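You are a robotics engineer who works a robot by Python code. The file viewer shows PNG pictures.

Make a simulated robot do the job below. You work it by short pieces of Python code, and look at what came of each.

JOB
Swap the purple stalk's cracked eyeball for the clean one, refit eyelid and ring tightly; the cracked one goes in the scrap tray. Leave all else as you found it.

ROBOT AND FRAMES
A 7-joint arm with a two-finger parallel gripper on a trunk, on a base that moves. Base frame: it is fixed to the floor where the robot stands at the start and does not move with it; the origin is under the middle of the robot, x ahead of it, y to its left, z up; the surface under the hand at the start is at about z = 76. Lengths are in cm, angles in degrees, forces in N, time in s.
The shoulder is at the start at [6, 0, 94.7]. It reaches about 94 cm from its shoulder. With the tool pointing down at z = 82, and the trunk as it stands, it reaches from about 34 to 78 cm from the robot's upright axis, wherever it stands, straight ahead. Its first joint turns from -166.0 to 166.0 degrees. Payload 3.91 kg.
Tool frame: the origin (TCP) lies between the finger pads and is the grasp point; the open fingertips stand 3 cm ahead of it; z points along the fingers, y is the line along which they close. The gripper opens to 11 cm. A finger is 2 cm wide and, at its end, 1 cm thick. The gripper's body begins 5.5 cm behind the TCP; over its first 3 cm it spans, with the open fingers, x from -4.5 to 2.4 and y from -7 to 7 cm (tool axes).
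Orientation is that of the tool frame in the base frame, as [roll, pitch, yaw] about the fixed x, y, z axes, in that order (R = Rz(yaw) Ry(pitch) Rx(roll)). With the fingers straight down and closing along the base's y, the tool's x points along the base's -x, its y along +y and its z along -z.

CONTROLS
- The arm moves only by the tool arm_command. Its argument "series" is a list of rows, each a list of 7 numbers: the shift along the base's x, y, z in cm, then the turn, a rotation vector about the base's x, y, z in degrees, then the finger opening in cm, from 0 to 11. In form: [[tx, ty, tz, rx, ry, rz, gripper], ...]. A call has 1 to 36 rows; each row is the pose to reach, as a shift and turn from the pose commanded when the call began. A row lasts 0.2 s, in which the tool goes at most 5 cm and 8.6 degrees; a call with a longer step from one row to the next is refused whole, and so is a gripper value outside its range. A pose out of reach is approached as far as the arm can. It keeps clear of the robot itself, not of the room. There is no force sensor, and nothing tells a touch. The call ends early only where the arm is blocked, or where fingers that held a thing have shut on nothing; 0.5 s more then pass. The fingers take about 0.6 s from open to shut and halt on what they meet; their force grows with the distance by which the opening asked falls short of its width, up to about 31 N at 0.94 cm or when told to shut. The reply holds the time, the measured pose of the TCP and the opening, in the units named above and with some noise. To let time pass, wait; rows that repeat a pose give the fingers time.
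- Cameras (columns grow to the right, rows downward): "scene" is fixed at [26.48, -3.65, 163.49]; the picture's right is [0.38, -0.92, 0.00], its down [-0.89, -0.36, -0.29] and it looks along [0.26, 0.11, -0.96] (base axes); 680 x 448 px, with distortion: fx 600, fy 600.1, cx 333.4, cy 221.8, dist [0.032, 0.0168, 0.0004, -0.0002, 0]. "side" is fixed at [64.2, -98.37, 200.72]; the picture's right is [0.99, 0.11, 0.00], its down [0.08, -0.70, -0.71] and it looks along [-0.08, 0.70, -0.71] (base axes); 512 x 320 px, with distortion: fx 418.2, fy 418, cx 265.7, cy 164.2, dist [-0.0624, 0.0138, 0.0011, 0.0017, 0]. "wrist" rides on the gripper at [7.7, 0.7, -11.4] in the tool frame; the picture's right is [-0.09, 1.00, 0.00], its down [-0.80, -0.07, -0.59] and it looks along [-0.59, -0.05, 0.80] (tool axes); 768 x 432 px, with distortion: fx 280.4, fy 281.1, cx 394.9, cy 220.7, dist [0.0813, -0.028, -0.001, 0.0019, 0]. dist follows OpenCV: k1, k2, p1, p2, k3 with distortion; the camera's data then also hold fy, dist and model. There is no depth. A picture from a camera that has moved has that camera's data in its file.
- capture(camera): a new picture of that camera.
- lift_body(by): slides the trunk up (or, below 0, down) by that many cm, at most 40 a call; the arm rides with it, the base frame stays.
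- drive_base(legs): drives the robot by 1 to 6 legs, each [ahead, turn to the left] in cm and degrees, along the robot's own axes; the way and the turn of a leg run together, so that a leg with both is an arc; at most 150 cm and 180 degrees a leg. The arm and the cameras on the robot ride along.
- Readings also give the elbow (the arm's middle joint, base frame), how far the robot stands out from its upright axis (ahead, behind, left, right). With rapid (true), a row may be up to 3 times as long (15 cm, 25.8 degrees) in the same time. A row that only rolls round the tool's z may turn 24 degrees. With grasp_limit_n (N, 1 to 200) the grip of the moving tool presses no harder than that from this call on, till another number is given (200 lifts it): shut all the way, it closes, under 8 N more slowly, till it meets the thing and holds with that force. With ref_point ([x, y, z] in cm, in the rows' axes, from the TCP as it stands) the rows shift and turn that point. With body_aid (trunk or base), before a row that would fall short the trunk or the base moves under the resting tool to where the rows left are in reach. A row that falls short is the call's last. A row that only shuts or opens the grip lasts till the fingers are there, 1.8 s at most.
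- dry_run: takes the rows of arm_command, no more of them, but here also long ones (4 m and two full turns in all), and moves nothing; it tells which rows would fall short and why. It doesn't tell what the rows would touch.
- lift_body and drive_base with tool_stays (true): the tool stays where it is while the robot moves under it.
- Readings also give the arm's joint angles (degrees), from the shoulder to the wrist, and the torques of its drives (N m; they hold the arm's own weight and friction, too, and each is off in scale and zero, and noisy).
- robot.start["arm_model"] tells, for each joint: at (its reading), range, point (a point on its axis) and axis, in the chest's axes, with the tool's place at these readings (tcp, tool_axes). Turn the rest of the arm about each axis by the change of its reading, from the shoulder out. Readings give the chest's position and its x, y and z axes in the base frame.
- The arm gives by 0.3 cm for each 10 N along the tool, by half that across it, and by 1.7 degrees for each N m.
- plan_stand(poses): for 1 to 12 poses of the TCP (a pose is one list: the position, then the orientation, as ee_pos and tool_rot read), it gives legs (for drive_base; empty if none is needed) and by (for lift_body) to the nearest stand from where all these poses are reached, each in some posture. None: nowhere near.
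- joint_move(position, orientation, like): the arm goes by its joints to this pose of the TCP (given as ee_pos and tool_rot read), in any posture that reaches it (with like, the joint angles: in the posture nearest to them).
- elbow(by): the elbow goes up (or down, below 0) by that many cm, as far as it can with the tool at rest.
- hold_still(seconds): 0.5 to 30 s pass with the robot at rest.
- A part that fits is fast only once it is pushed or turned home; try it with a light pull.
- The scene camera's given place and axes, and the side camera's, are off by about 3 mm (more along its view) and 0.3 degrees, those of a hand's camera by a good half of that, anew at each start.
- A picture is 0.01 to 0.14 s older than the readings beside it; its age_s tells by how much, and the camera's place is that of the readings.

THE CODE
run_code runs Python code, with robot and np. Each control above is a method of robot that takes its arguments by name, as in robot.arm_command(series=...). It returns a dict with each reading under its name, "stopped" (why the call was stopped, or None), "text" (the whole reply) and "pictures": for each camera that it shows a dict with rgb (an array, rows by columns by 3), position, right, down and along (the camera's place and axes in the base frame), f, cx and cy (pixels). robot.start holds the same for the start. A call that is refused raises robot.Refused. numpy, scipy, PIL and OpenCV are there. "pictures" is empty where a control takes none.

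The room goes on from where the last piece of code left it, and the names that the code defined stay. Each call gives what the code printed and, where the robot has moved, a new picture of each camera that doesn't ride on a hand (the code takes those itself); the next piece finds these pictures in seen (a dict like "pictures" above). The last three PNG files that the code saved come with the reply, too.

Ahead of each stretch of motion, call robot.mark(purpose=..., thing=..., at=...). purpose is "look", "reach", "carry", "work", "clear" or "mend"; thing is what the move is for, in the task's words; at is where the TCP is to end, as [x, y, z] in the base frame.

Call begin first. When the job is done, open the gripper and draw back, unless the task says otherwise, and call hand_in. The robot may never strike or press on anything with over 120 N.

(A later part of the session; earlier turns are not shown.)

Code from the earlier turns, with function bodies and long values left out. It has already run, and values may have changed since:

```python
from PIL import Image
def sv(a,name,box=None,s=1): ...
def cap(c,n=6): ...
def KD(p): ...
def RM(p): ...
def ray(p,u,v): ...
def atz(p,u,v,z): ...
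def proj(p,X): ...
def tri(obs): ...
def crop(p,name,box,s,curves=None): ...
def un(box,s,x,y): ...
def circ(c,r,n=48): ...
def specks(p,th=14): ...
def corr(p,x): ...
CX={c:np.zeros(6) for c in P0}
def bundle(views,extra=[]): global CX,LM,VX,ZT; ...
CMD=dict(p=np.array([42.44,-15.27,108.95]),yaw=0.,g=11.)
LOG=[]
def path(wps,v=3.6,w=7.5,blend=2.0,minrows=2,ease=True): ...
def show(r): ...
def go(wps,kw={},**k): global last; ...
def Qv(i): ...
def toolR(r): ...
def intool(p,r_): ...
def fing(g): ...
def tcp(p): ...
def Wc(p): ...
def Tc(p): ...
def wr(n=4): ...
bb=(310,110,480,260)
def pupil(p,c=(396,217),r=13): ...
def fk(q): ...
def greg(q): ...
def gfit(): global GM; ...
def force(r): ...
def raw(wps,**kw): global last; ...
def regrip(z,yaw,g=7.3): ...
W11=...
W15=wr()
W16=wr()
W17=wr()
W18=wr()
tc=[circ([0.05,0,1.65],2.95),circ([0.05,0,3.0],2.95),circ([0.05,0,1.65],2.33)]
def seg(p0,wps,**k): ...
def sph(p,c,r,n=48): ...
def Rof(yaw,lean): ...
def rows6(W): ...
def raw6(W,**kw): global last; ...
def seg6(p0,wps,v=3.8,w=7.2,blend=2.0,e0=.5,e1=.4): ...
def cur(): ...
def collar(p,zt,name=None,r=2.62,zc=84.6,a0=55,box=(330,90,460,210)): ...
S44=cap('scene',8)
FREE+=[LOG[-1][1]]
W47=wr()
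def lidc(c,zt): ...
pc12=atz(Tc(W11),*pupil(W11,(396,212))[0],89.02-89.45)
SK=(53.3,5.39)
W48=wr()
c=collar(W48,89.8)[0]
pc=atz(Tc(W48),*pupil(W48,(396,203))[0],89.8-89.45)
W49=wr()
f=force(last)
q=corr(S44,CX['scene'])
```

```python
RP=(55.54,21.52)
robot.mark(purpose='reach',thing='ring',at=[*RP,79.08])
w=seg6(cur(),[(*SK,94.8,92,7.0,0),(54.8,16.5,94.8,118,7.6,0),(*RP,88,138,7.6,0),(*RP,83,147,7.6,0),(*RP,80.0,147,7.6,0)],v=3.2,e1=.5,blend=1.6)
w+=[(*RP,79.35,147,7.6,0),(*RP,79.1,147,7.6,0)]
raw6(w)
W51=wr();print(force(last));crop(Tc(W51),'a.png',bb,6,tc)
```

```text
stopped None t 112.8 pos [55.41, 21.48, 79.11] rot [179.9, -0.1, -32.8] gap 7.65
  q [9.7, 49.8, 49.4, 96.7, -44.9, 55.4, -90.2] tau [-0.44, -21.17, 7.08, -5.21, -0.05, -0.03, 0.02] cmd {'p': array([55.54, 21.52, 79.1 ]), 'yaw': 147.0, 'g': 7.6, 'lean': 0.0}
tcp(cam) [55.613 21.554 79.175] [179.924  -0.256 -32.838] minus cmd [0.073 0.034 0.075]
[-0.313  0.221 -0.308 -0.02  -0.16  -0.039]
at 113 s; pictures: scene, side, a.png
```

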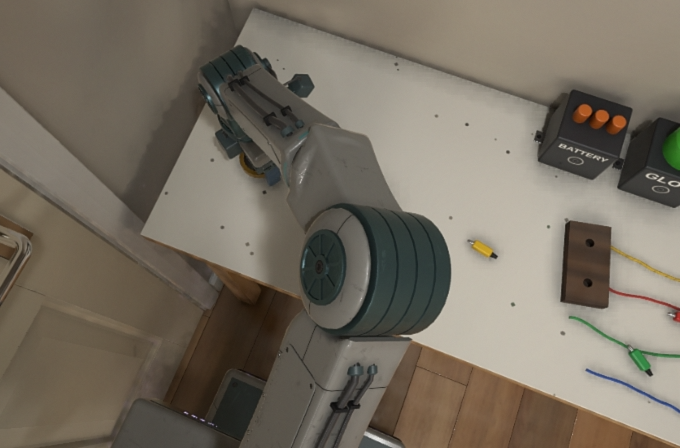

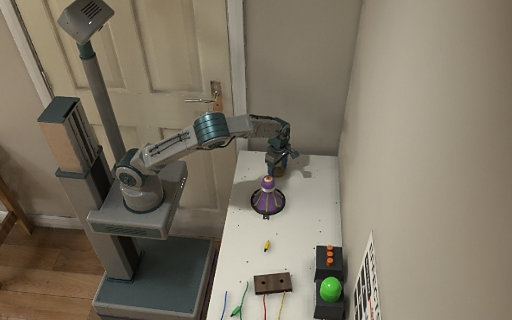

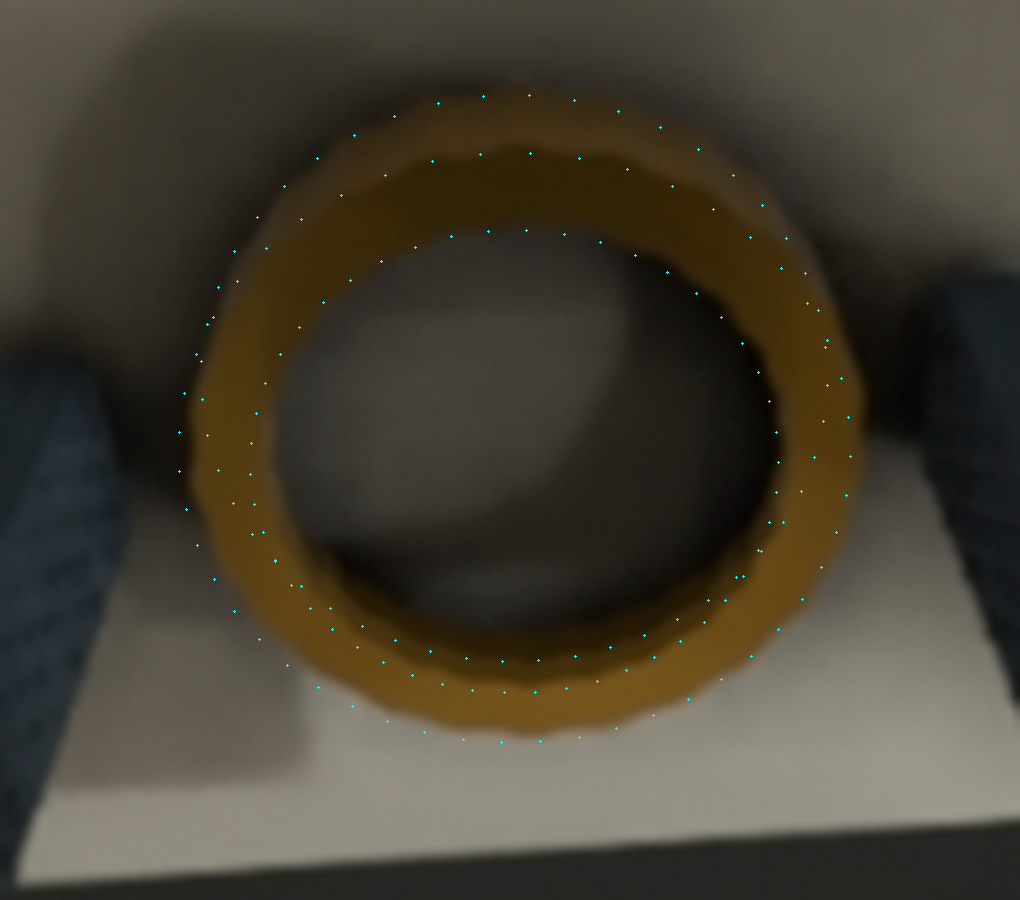

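```python
FREE+=[LOG[-1][1]];gfit()
raw([(*RP,79.1,147,0)],grasp_limit_n=200)
W52=wr();crop(Tc(W52),'a.png',bb,6,tc)
if 5.6<last['finger_gap']<6.0:
    robot.mark(purpose='carry',thing='ring',at=[53.3,5.49,89.0])
    raw6(seg6(cur(),[(*RP,87,152,0,0),(54.8,16.5,95,168,0,0),(53.27,5.49,95.6,188,0,0),(53.27,5.49,92.6,190,0,0)],v=3.4,e0=.3,e1=.3,blend=1.6))
    W53=wr();print(force(last),collar(W53,92.65,'b.png'))
    def pupx(p,z):
        uv=proj(Tc(p),[0.05,0,z-89.45])[0];c=pupil(p,uv)[0];return atz(Tc(p),*c,z-89.45)
    print(pupx(W53,92.65))
    for nm,p,z in [('15',W15,89.02),('16',W16,89.47),('17',W17,90.0),('18',W18,94.05)]: print(nm,collar(p,z),pupx(p,z))
    crop(Tc(W53),'c.png',bb,6,tc)
```

```text
[ 3.797  0.326  2.772 -0.716 -0.289  0.278  0.737  0.079 -0.001  0.069 -0.021] res [0.33  0.372 0.187 0.187 0.055 0.057 0.034]
stopped None t 113.8 pos [55.41, 21.5, 79.15] rot [-180.0, -0.1, -32.8] gap 5.82
  q [9.6, 49.8, 49.4, 96.7, -44.9, 55.4, -90.2] tau [-0.3, -20.98, 7.09, -5.31, -0.08, -0.08, 0.01] cmd {'p': array([55.54, 21.52, 79.1 ]), 'yaw': 147.0, 'g': 0.0, 'lean': 0.0}
tcp(cam) [55.615 21.586 79.214] [179.945  -0.262 -32.829] minus cmd [0.075 0.066 0.114]
stopped None t 116.5 pos [53.16, 5.7, 92.41] rot [-179.9, 0.0, 10.3] gap 5.82
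  q [44.6, 40.2, 73.7, 104.1, -41.6, 68.7, -147.9] tau [0.24, -16.21, 7.93, -6.33, 0.06, 0.09, -0.08] cmd {'p': array([53.27,  5.49, 92.6 ]), 'yaw': 190.0, 'g': 0.0, 'lean': 0.0}
tcp(cam) [53.11   5.704 92.557] [-179.896   -0.104   10.224] minus cmd [-0.16   0.214 -0.043]
[-1.193 -0.808  1.999  0.182 -0.164  0.058] (array([0.088, 0.208]), 4, np.float64(0.0059422728680624815))
[0.1   0.185 3.2  ]
15 (array([0.074, 0.024]), 30, np.float64(0.005148024016611963)) [ 0.075  0.016 -0.43 ]
16 (array([-0.019,  0.016]), 26, np.float64(0.012181034045022132)) [-0.004 -0.04   0.02 ]
17 (array([0.091, 0.043]), 21, np.float64(0.0200103415779167)) [0.112 0.061 0.55 ]
18 (array([ 0.021, -0.019]), 20, np.float64(0.01015538792282289)) [0.058 0.022 4.6  ]
at 117 s; pictures: scene, side, a.png, b.png, c.png
```

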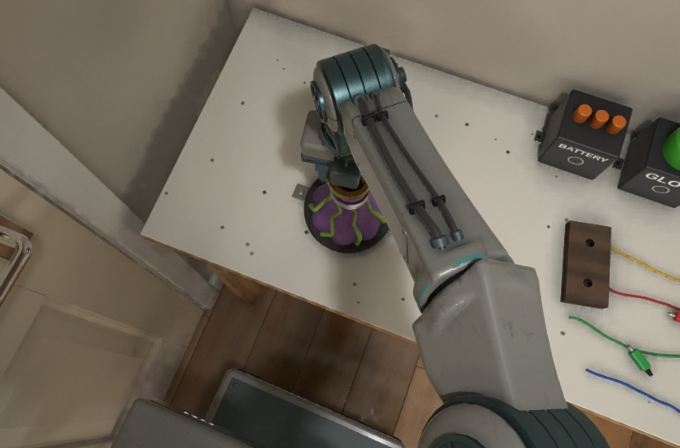

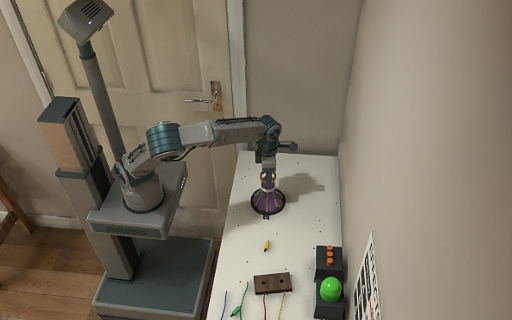

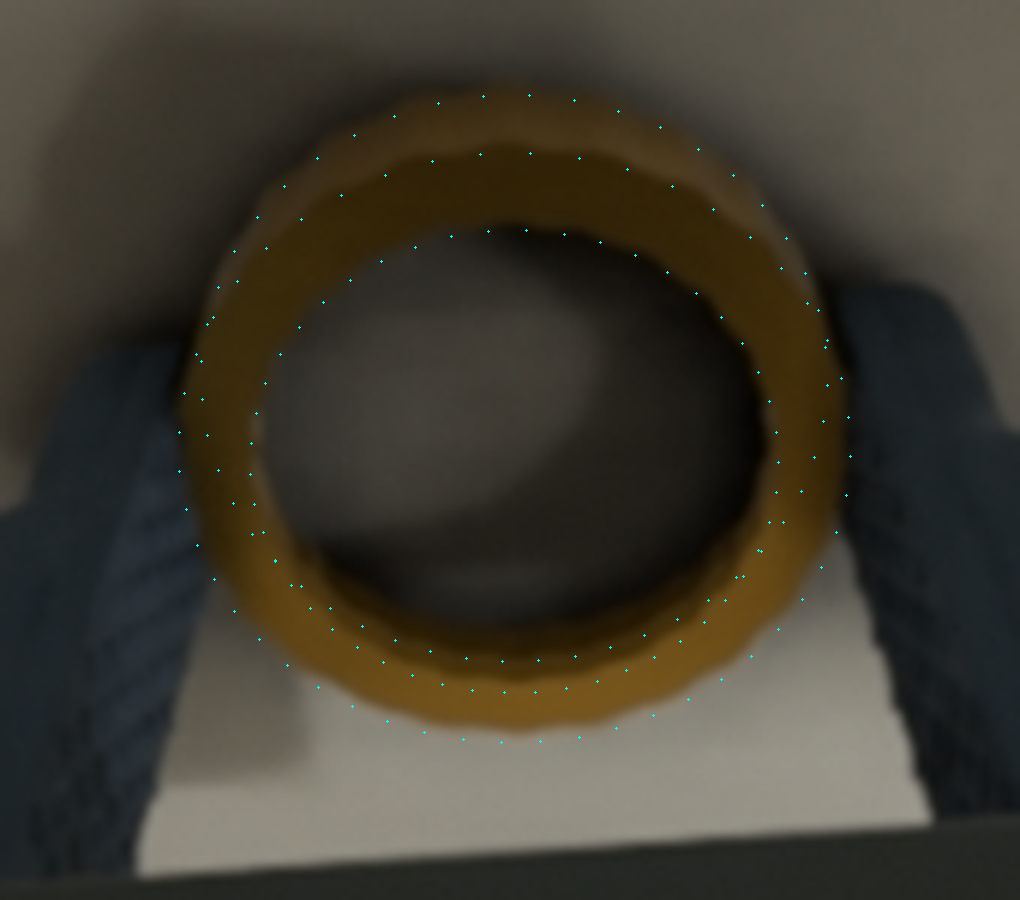

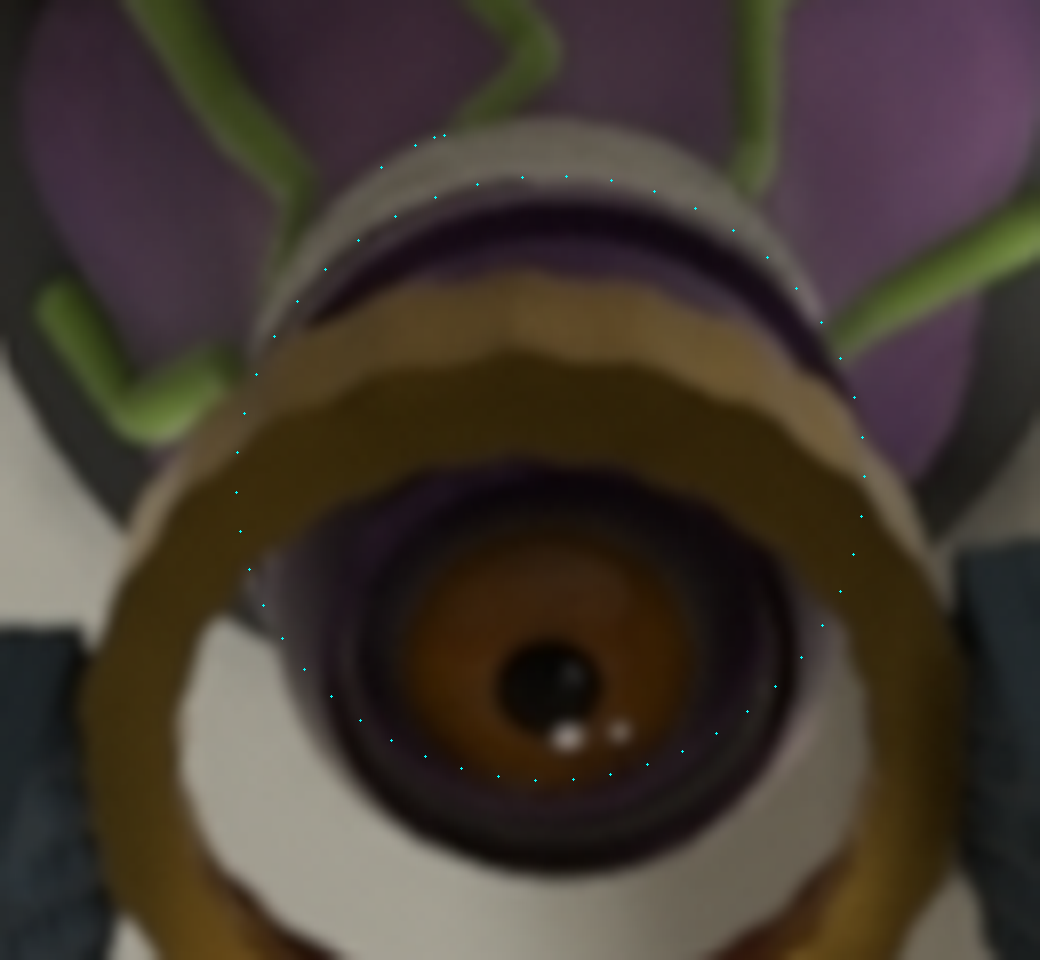

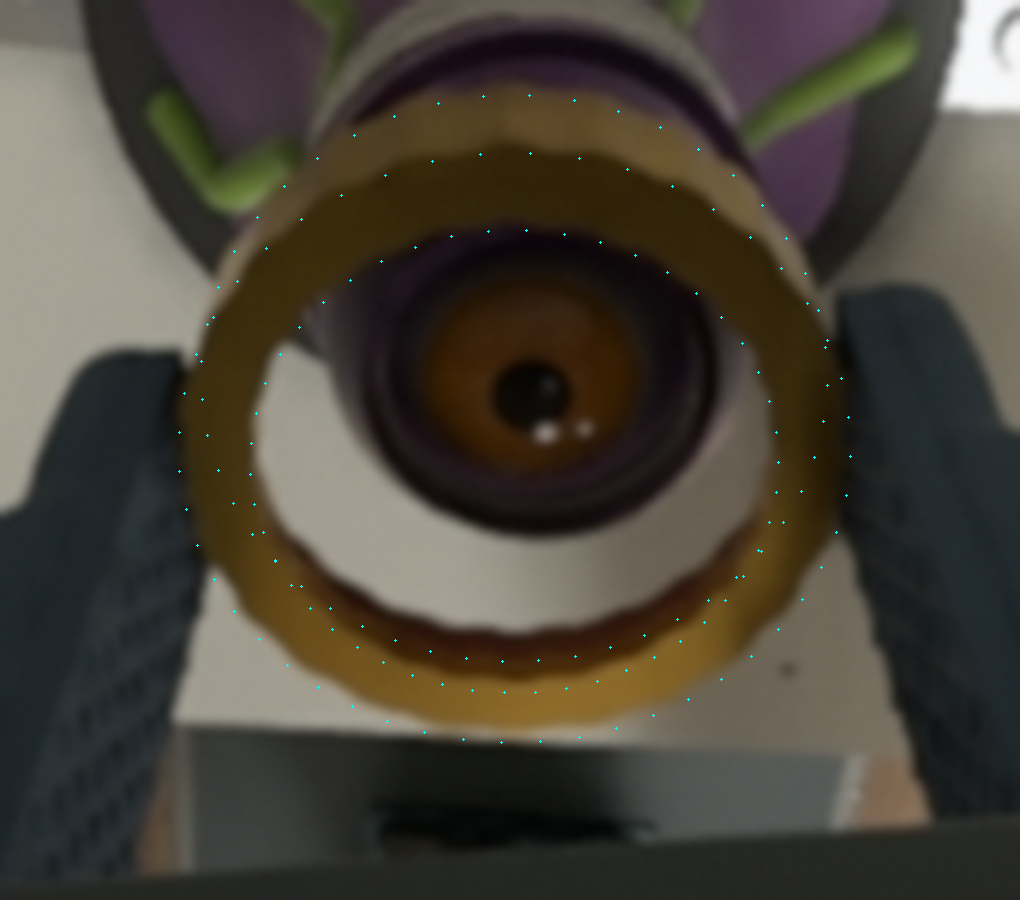

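```python
raw([(53.27,5.42,z,190,0) for z in (92.15,91.55,91.1)])
W54=wr();print(force(last),collar(W54,91.15),pupx(W54,91.15))
crop(Tc(W54),'c.png',bb,6,lidc([0.1,0.02],91.15))
```

```text
stopped None t 117.5 pos [53.25, 5.51, 91.08] rot [-179.9, 0.1, 10.2] gap 5.82
  q [44.2, 41.1, 72.4, 105.1, -42.7, 67.2, -147.3] tau [-0.37, -16.56, 7.79, -6.37, -0.01, 0.05, -0.01] cmd {'p': array([53.27,  5.42, 91.1 ]), 'yaw': 190.0, 'g': 0.0, 'lean': 0.0}
tcp(cam) [53.325  5.473 91.076] [-179.936   -0.033   10.082] minus cmd [ 0.055  0.053 -0.024]
[-0.272  0.081  1.565 -0.039 -0.074 -0.011] (array([ 0.061, -0.141]), 7, np.float64(0.007055547745952406)) [ 0.115 -0.059  1.7  ]
at 117 s; pictures: scene, side, c.png
```

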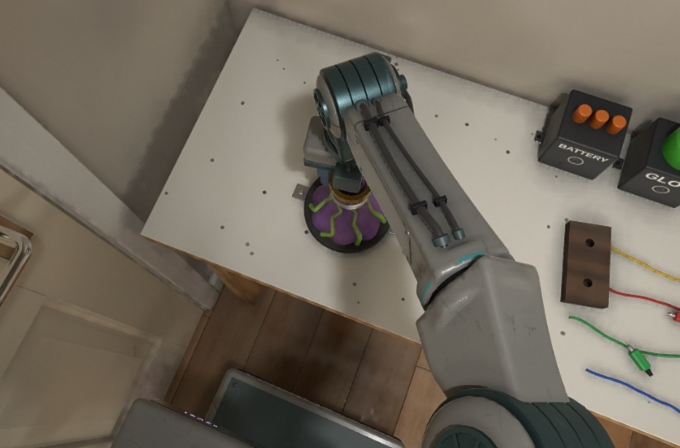

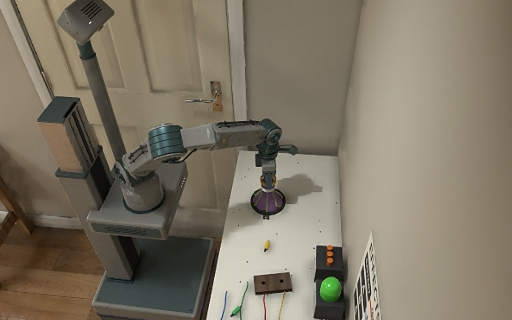

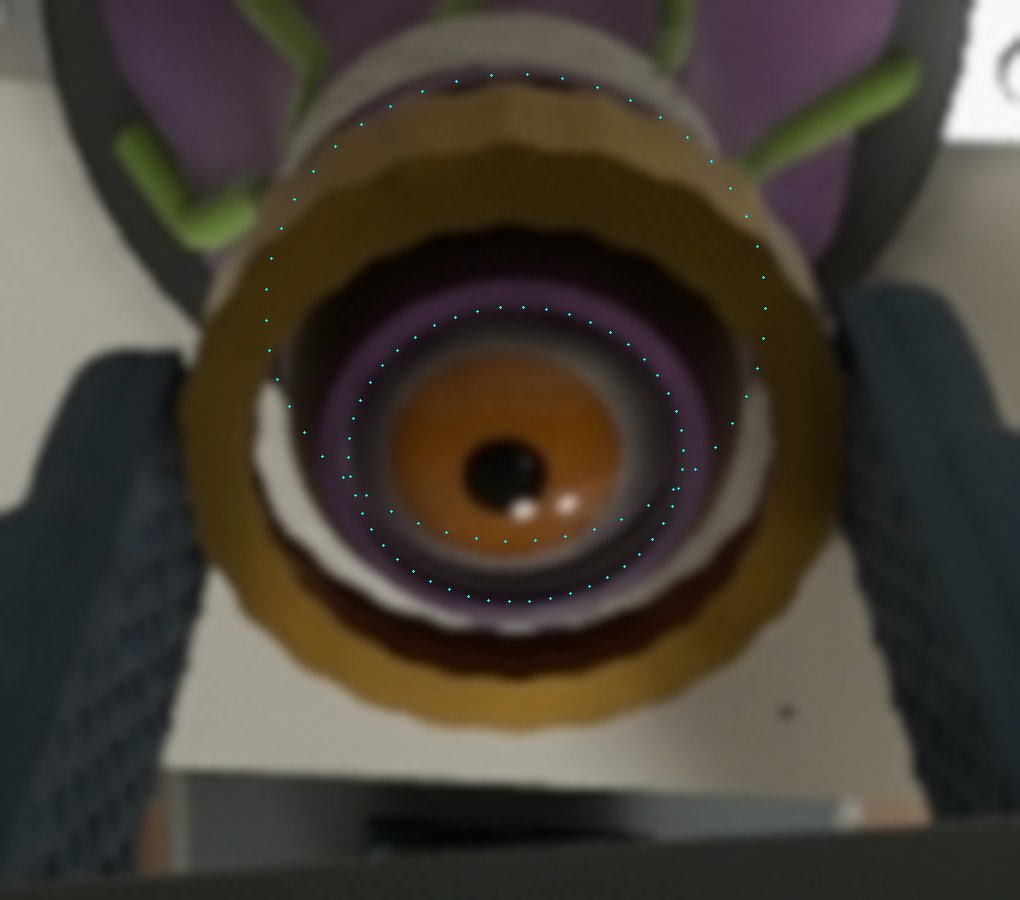

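```python
FREE+=[LOG[-1][1],LOG[-2][1]];gfit()
raw([(53.28,5.45,z,190,0) for z in (90.65,90.15,89.75,89.45,89.2,89.0,88.85)])
W55=wr();print(force(last),collar(W55,89.02),pupx(W55,89.02))
crop(Tc(W55),'c.png',bb,6,lidc([0.1,0.02],89.02))
```

```text
[ 3.8    0.565  2.724 -0.666 -0.269  0.284  0.8   -0.014  0.001  0.07  -0.023] res [0.336 0.409 0.209 0.188 0.054 0.054 0.035]
stopped None t 119.0 pos [53.21, 5.49, 88.86] rot [-179.9, 0.1, 10.2] gap 5.82
  q [43.0, 42.4, 70.5, 106.5, -44.5, 64.8, -146.0] tau [-0.63, -15.35, 6.5, -5.64, -0.29, -0.11, 0.02] cmd {'p': array([53.28,  5.45, 88.85]), 'yaw': 190.0, 'g': 0.0, 'lean': 0.0}
tcp(cam) [53.164  5.516 88.96 ] [-179.924    0.07    10.051] minus cmd [-0.116  0.066  0.11 ]
[ 1.882  0.547 -4.004 -0.211  0.054 -0.041] (array([ 0.048, -0.199]), 6, np.float64(0.006379440990413876)) [ 0.149  0.041 -0.43 ]
at 119 s; pictures: scene, side, c.png
```

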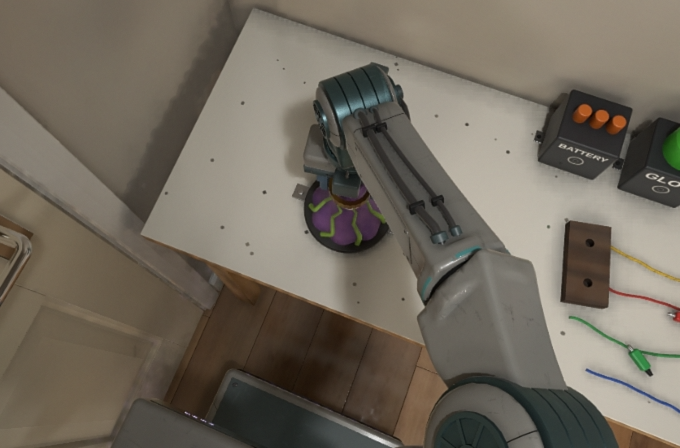

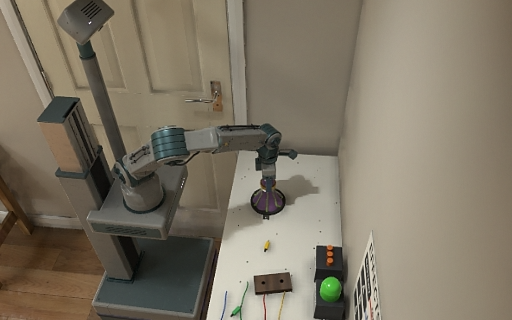

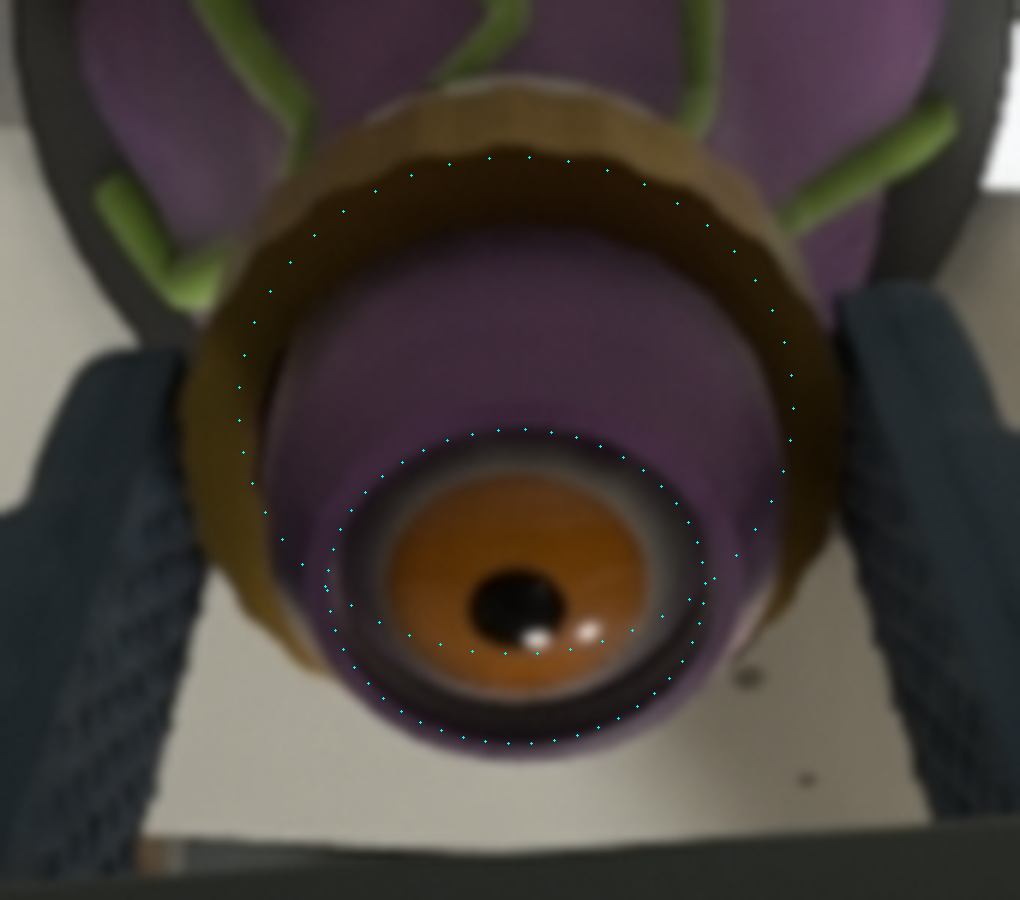

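```python
AX=np.array([53.32,5.48])
def screw(z,yaw,step=11):
    y0=CMD['yaw']-4;n=int(np.ceil(abs(yaw-y0)/step+.6));wt=np.ones(n);wt[-1]=.4
    ys=y0+(yaw-y0)*np.cumsum(wt)/wt.sum()
    raw([(*AX,z,y0,0)]+[(*AX,z,y,0) for y in ys])
robot.mark(purpose='work',thing='ring',at=[*AX,88.7])
screw(88.7,-140)
W56=wr();print(force(last),pupil(W55,(396,211)),pupil(W56,(396,213)))
crop(Tc(W56),'a.png',bb,6)
```

```text
stopped None t 125.8 pos [53.32, 5.55, 88.81] rot [-179.9, 0.0, 40.0] gap 5.78
  q [-8.9, 22.4, -2.9, 106.5, 1.5, 51.3, 145.3] tau [-0.46, -16.82, 0.27, -7.2, -0.1, 0.06, 0.02] cmd {'p': array([53.32,  5.48, 88.7 ]), 'yaw': -140.0, 'g': 0.0, 'lean': 0.0}
tcp(cam) [53.291  5.57  88.754] [-179.909    0.098   40.043] minus cmd [-0.029  0.09   0.054]
[ 0.619  0.006 -0.94  -0.137  0.092 -0.04 ] (array([395.927, 210.815]), (12.563066482543945, 18.041051864624023)) (array([396.404, 212.696]), (12.500030517578125, 15.943397521972656))
at 126 s; pictures: scene, side, a.png
```

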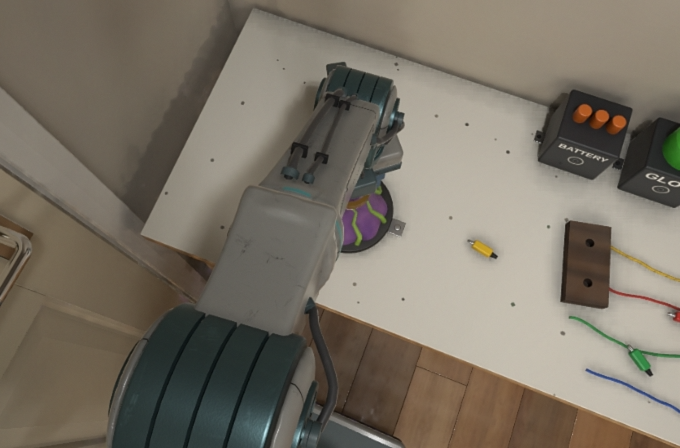

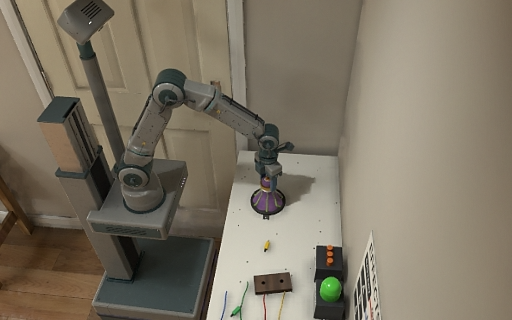

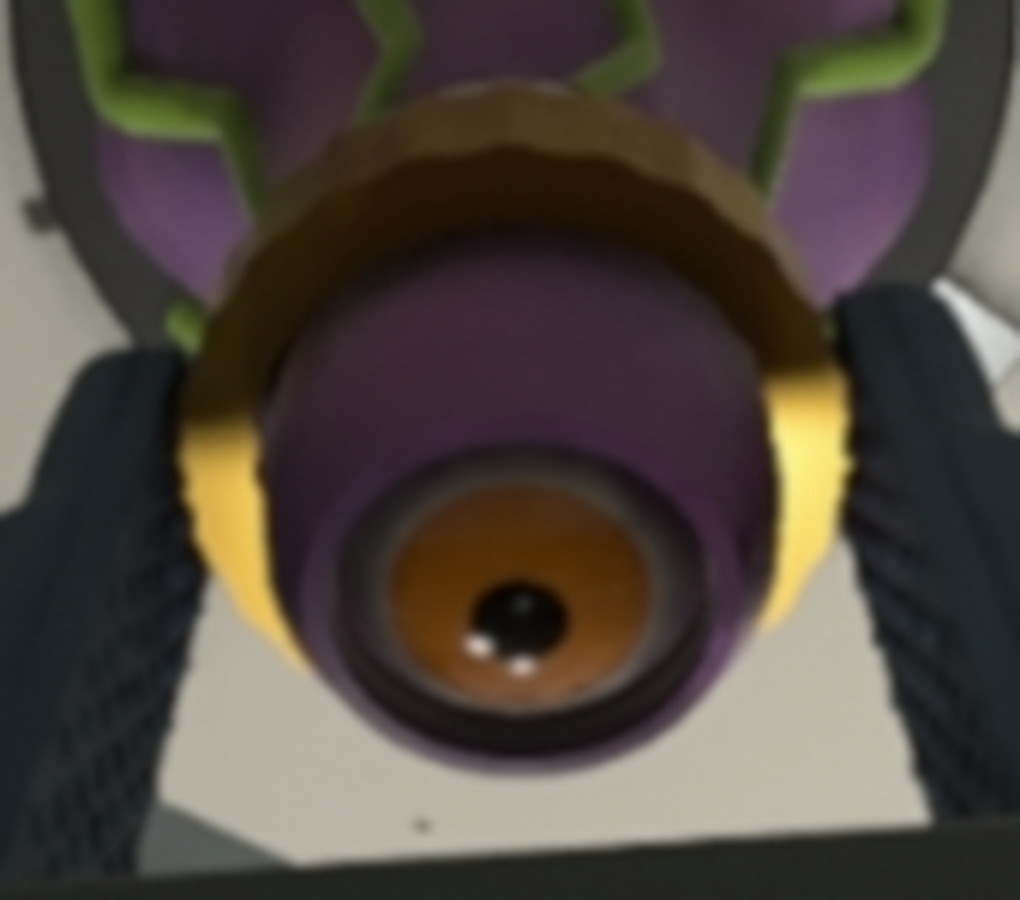

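```python
robot.mark(purpose='work',thing='ring',at=[*AX,88.55])
def regrip(z,yaw,g=7.3):
    y0=CMD['yaw'];n=int(np.ceil(abs(yaw-y0)/22+1));wt=np.ones(n);wt[0]=wt[-1]=.5
    ys=y0+(yaw-y0)*np.cumsum(wt)/wt.sum()
    raw([(*AX,z,y0,g)]+[(*AX,z,y,g) for y in ys])
    if last['stopped']: return
    raw([(*AX,z,yaw,0)])
regrip(88.7,190)
W57=wr();print(force(last),pupil(W57,(396,213)));crop(Tc(W57),'a.png',bb,6)
if not last['stopped'] and 5.6<last['finger_gap']<6.1:
    screw(88.55,-140)
    W58=wr();print(force(last),pupil(W58,(396,215)))
    crop(Tc(W58),'b.png',bb,6)
```

```text
stopped None t 129.9 pos [53.25, 5.38, 88.64] rot [180.0, -0.1, 10.2] gap 7.31
  q [42.9, 42.2, 70.0, 106.7, -44.5, 64.3, -146.3] tau [-0.2, -16.12, 7.17, -5.58, 0.08, 0.03, 0.01] cmd {'p': array([53.32,  5.48, 88.7 ]), 'yaw': 190.0, 'g': 7.3, 'lean': 0.0}
stopped None t 130.9 pos [53.25, 5.42, 88.74] rot [-179.9, 0.0, 10.0] gap 5.81
  q [42.8, 42.2, 70.0, 106.7, -44.4, 64.2, -146.0] tau [-0.06, -15.8, 7.41, -6.14, -0.12, 0.09, -0.08] cmd {'p': array([53.32,  5.48, 88.7 ]), 'yaw': 190.0, 'g': 0.0, 'lean': 0.0}
tcp(cam) [53.379  5.625 88.673] [-179.916   -0.06     9.953] minus cmd [ 0.059  0.145 -0.027]
[ 0.84  -0.392 -0.495  0.031  0.111  0.058] (array([395.905, 214.039]), (12.627619743347168, 18.225894927978516))
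stopped None t 137.8 pos [53.24, 5.44, 88.56] rot [179.9, 0.0, 39.9] gap 5.81
  q [-9.4, 22.6, -3.5, 106.6, 1.7, 50.9, 145.2] tau [0.48, -17.88, -1.11, -7.23, -0.49, -0.29, -0.01] cmd {'p': array([53.32,  5.48, 88.55]), 'yaw': -140.0, 'g': 0.0, 'lean': 0.0}
tcp(cam) [53.318  5.412 88.597] [-179.914    0.121   39.905] minus cmd [-0.002 -0.068  0.047]
[ 0.614 -2.405 -0.136 -0.07  -0.219 -0.013] (array([396.595, 216.013]), (12.504148483276367, 16.23170280456543))
at 138 s; pictures: scene, side, a.png, b.png
```

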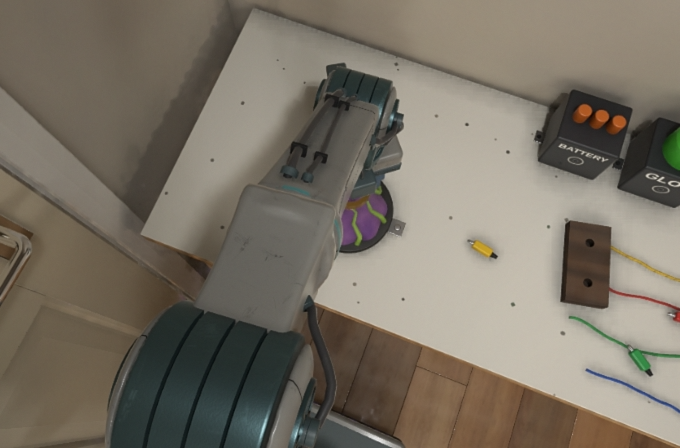

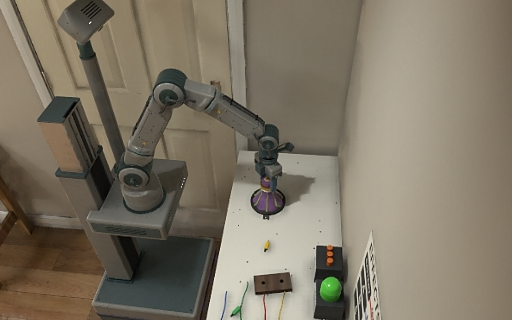

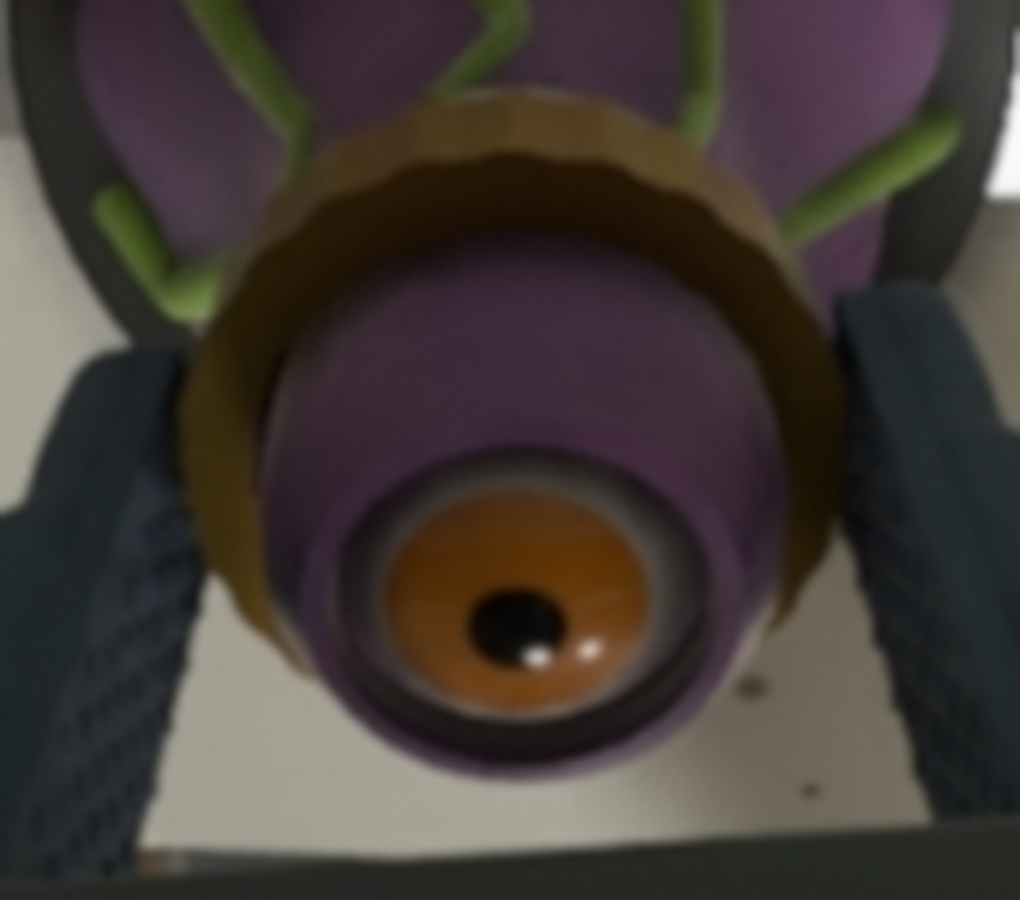

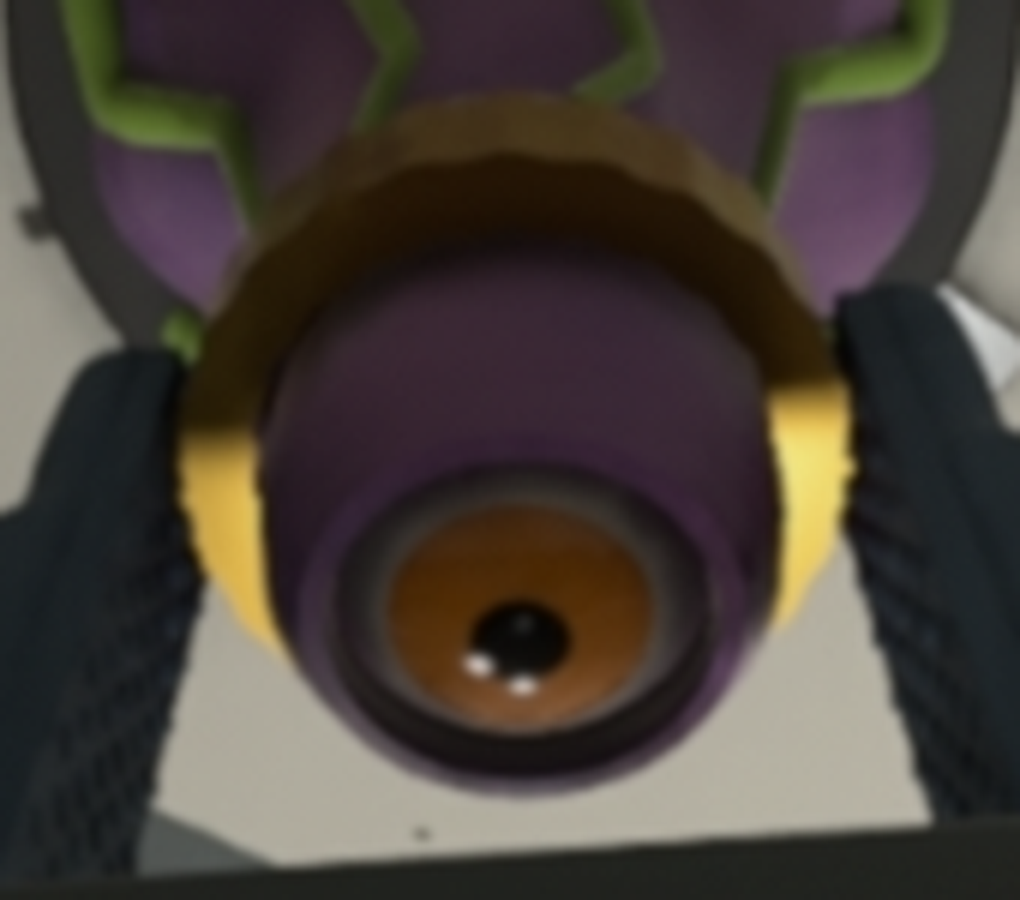

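```python
robot.mark(purpose='work',thing='ring',at=[*AX,88.5])
regrip(88.55,160)
W59=wr();print(force(last),pupil(W59,(396,216)));crop(Tc(W59),'a.png',bb,6)
if not last['stopped'] and 5.6<last['finger_gap']<6.1:
    screw(88.48,50,step=10)
    while not last['stopped'] and abs(last['joint torques'][6])<0.2 and CMD['yaw']>-125:
        y=CMD['yaw'];raw([(*AX,88.48,y-d,0) for d in (8,18,28,35)])
    W60=wr();print(force(last),pupil(W60,(396,217)))
    crop(Tc(W60),'b.png',bb,6)
```

```text
stopped None t 141.8 pos [53.2, 5.36, 88.49] rot [180.0, -0.1, -19.8] gap 7.31
  q [39.8, 37.8, 63.6, 106.8, -39.2, 60.7, -120.4] tau [-0.6, -15.38, 6.11, -6.13, -0.07, 0.01, -0.02] cmd {'p': array([53.32,  5.48, 88.55]), 'yaw': 160.0, 'g': 7.3, 'lean': 0.0}
stopped None t 142.7 pos [53.16, 5.59, 88.56] rot [180.0, -0.1, -19.9] gap 5.8
  q [39.7, 37.8, 63.5, 106.8, -39.1, 60.6, -120.3] tau [0.43, -17.12, 6.03, -7.42, -0.48, 0.34, -0.06] cmd {'p': array([53.32,  5.48, 88.55]), 'yaw': 160.0, 'g': 0.0, 'lean': 0.0}
tcp(cam) [53.357  5.635 88.637] [179.989  -0.095 -19.923] minus cmd [0.037 0.155 0.087]
[ 1.237 -1.948  2.343 -0.121  0.12   0.036] (array([395.492, 216.775]), (13.141597747802734, 17.59731101989746))
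stopped None t 145.8 pos [53.19, 5.6, 88.52] rot [-180.0, -0.2, -130.3] gap 5.8
  q [22.8, 27.0, 37.6, 106.7, -20.3, 53.2, -25.6] tau [-0.52, -17.57, 3.64, -9.26, -0.37, -0.45, 0.01] cmd {'p': array([53.32,  5.48, 88.48]), 'yaw': 50.0, 'g': 0.0, 'lean': 0.0}
stopped None t 147.0 pos [53.26, 5.46, 88.44] rot [180.0, 0.0, -165.1] gap 5.8
  q [16.5, 25.1, 29.0, 106.7, -15.1, 52.1, 4.7] tau [0.95, -18.27, 1.13, -7.85, -0.53, 0.34, 0.0] cmd {'p': array([53.32,  5.48, 88.48]), 'yaw': 15.0, 'g': 0.0, 'lean': 0.0}
stopped None t 148.1 pos [53.26, 5.45, 88.43] rot [180.0, -0.1, 159.7] gap 5.8
  q [10.0, 23.9, 20.6, 106.7, -10.4, 51.3, 35.9] tau [0.58, -18.87, 0.97, -8.58, -0.31, -0.1, -0.05] cmd {'p': array([53.32,  5.48, 88.48]), 'yaw': -20.0, 'g': 0.0, 'lean': 0.0}
stopped None t 149.6 pos [53.26, 5.44, 88.41] rot [-180.0, -0.1, 124.9] gap 5.8
  q [3.7, 23.1, 12.7, 106.7, -6.1, 50.9, 66.9] tau [-0.15, -18.66, 2.27, -8.34, 0.1, -0.17, -0.07] cmd {'p': array([53.32,  5.48, 88.48]), 'yaw': -55.0, 'g': 0.0, 'lean': 0.0}
stopped None t 150.8 pos [53.25, 5.44, 88.41] rot [179.9, -0.2, 90.8] gap 5.8
  q [-0.9, 22.7, 6.9, 106.8, -3.1, 50.6, 98.6] tau [-0.84, -20.06, 1.46, -10.0, 0.55, 0.07, 0.37] cmd {'p': array([53.32,  5.48, 88.48]), 'yaw': -90.0, 'g': 0.0, 'lean': 0.0}
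tcp(cam) [53.251  5.509 88.543] [-179.983   -0.281   90.628] minus cmd [-0.069  0.029  0.063]
[ 1.672  1.701  6.768 -0.033  0.353 -0.393] (array([396.448, 219.143]), (13.338547706604004, 16.68557357788086))
at 151 s; pictures: scene, side, a.png, b.png
```

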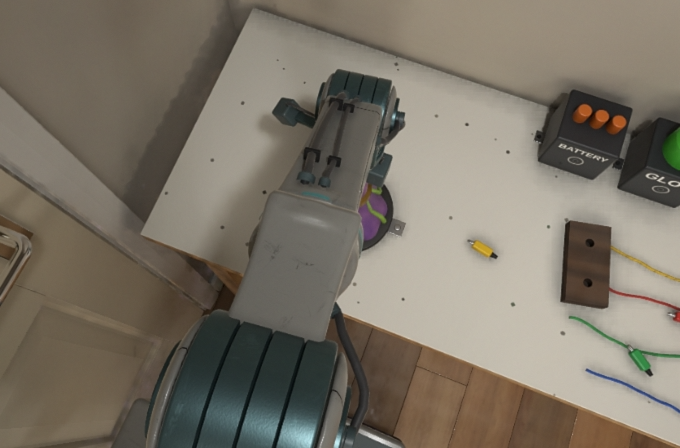

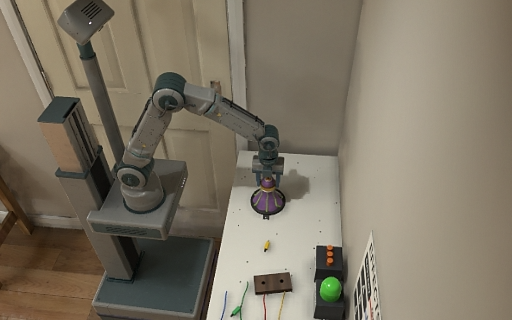

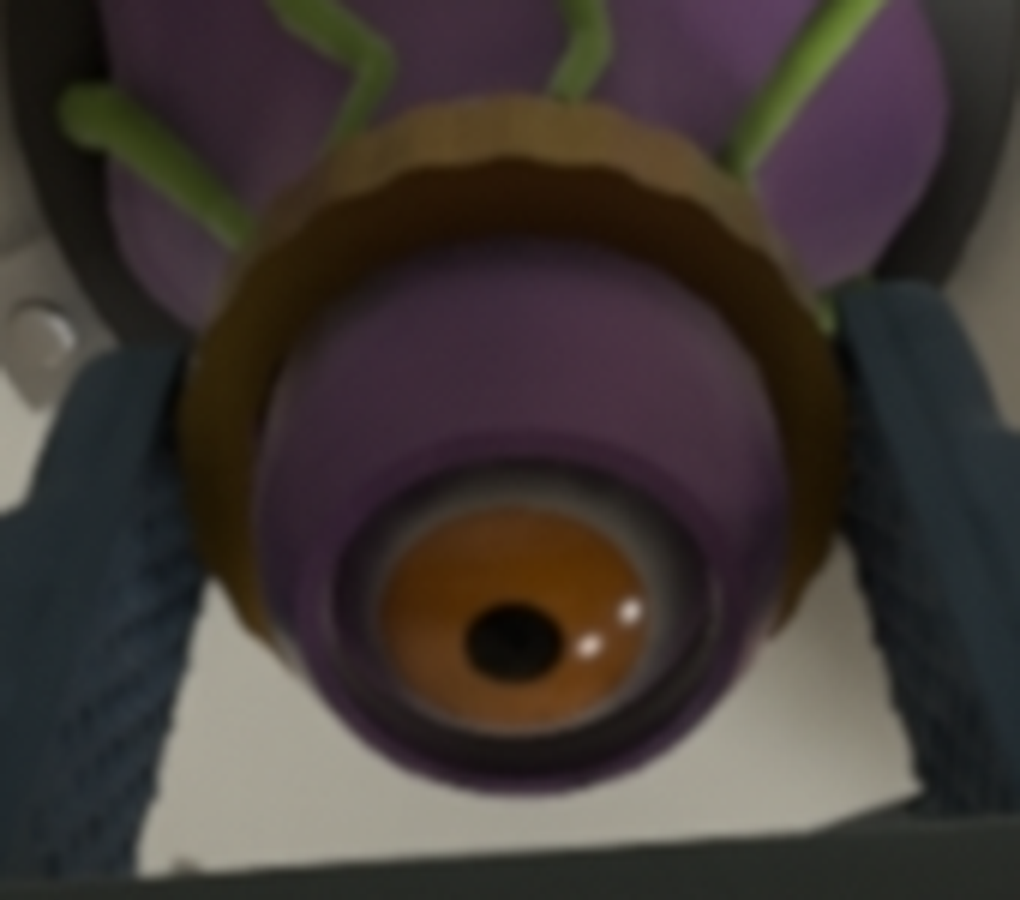

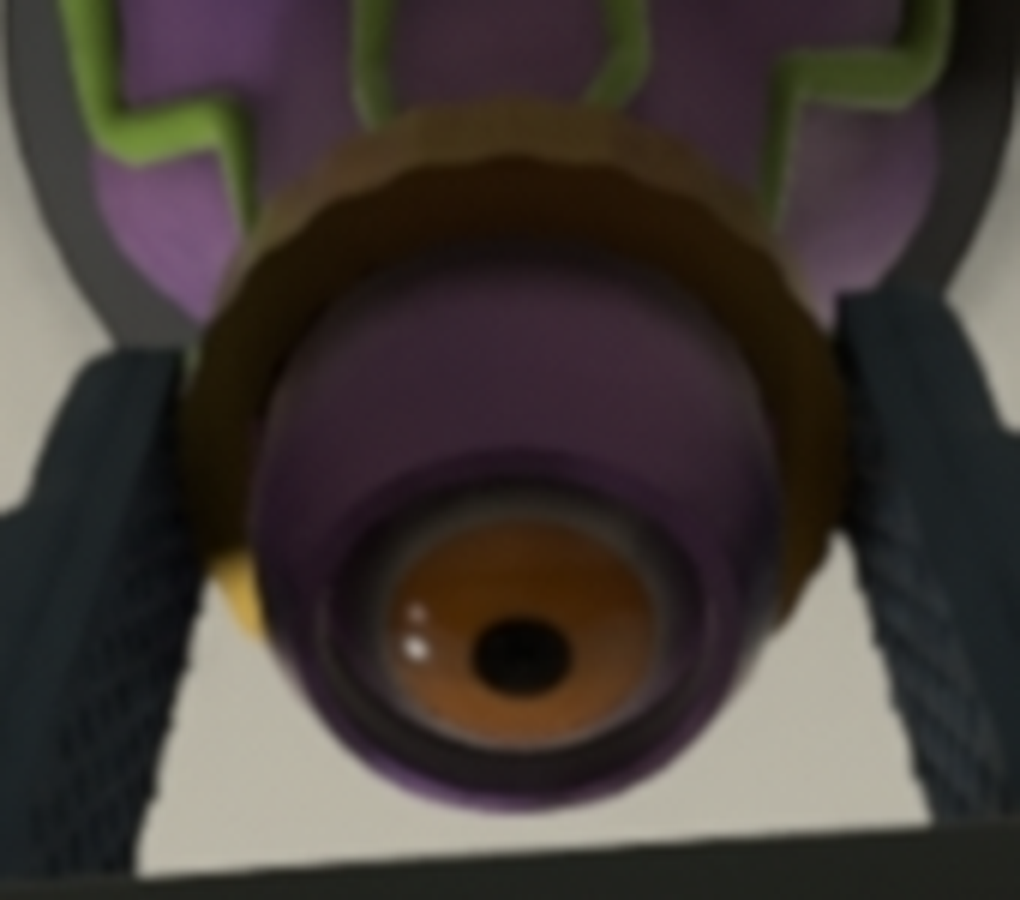

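```python
raw([(*AX,88.44,y,0) for y in (-93,-97,-101,-104)])
W61=wr();print(force(last),pupil(W61,(396,219)))
bk=(350,120,445,150)
Image.fromarray(np.vstack([crop(w_,None,bk,11) for w_ in (W59,W60,W61)])).save('a.png')
```

```text
stopped None t 151.9 pos [53.22, 5.45, 88.52] rot [179.9, -0.3, 76.5] gap 5.86
  q [-3.5, 22.5, 3.7, 106.9, -1.5, 50.5, 111.4] tau [-0.48, -18.67, 0.59, -7.03, 0.44, 0.34, 0.34] cmd {'p': array([53.32,  5.48, 88.44]), 'yaw': -104.0, 'g': 0.0, 'lean': 0.0}
tcp(cam) [53.251  5.535 88.525] [-179.993   -0.26    76.497] minus cmd [-0.069  0.055  0.085]
[-1.96   0.339  2.35   0.079 -0.118 -0.368] (array([395.992, 218.194]), (12.963933944702148, 18.926204681396484))
at 152 s; pictures: scene, side, a.png
```

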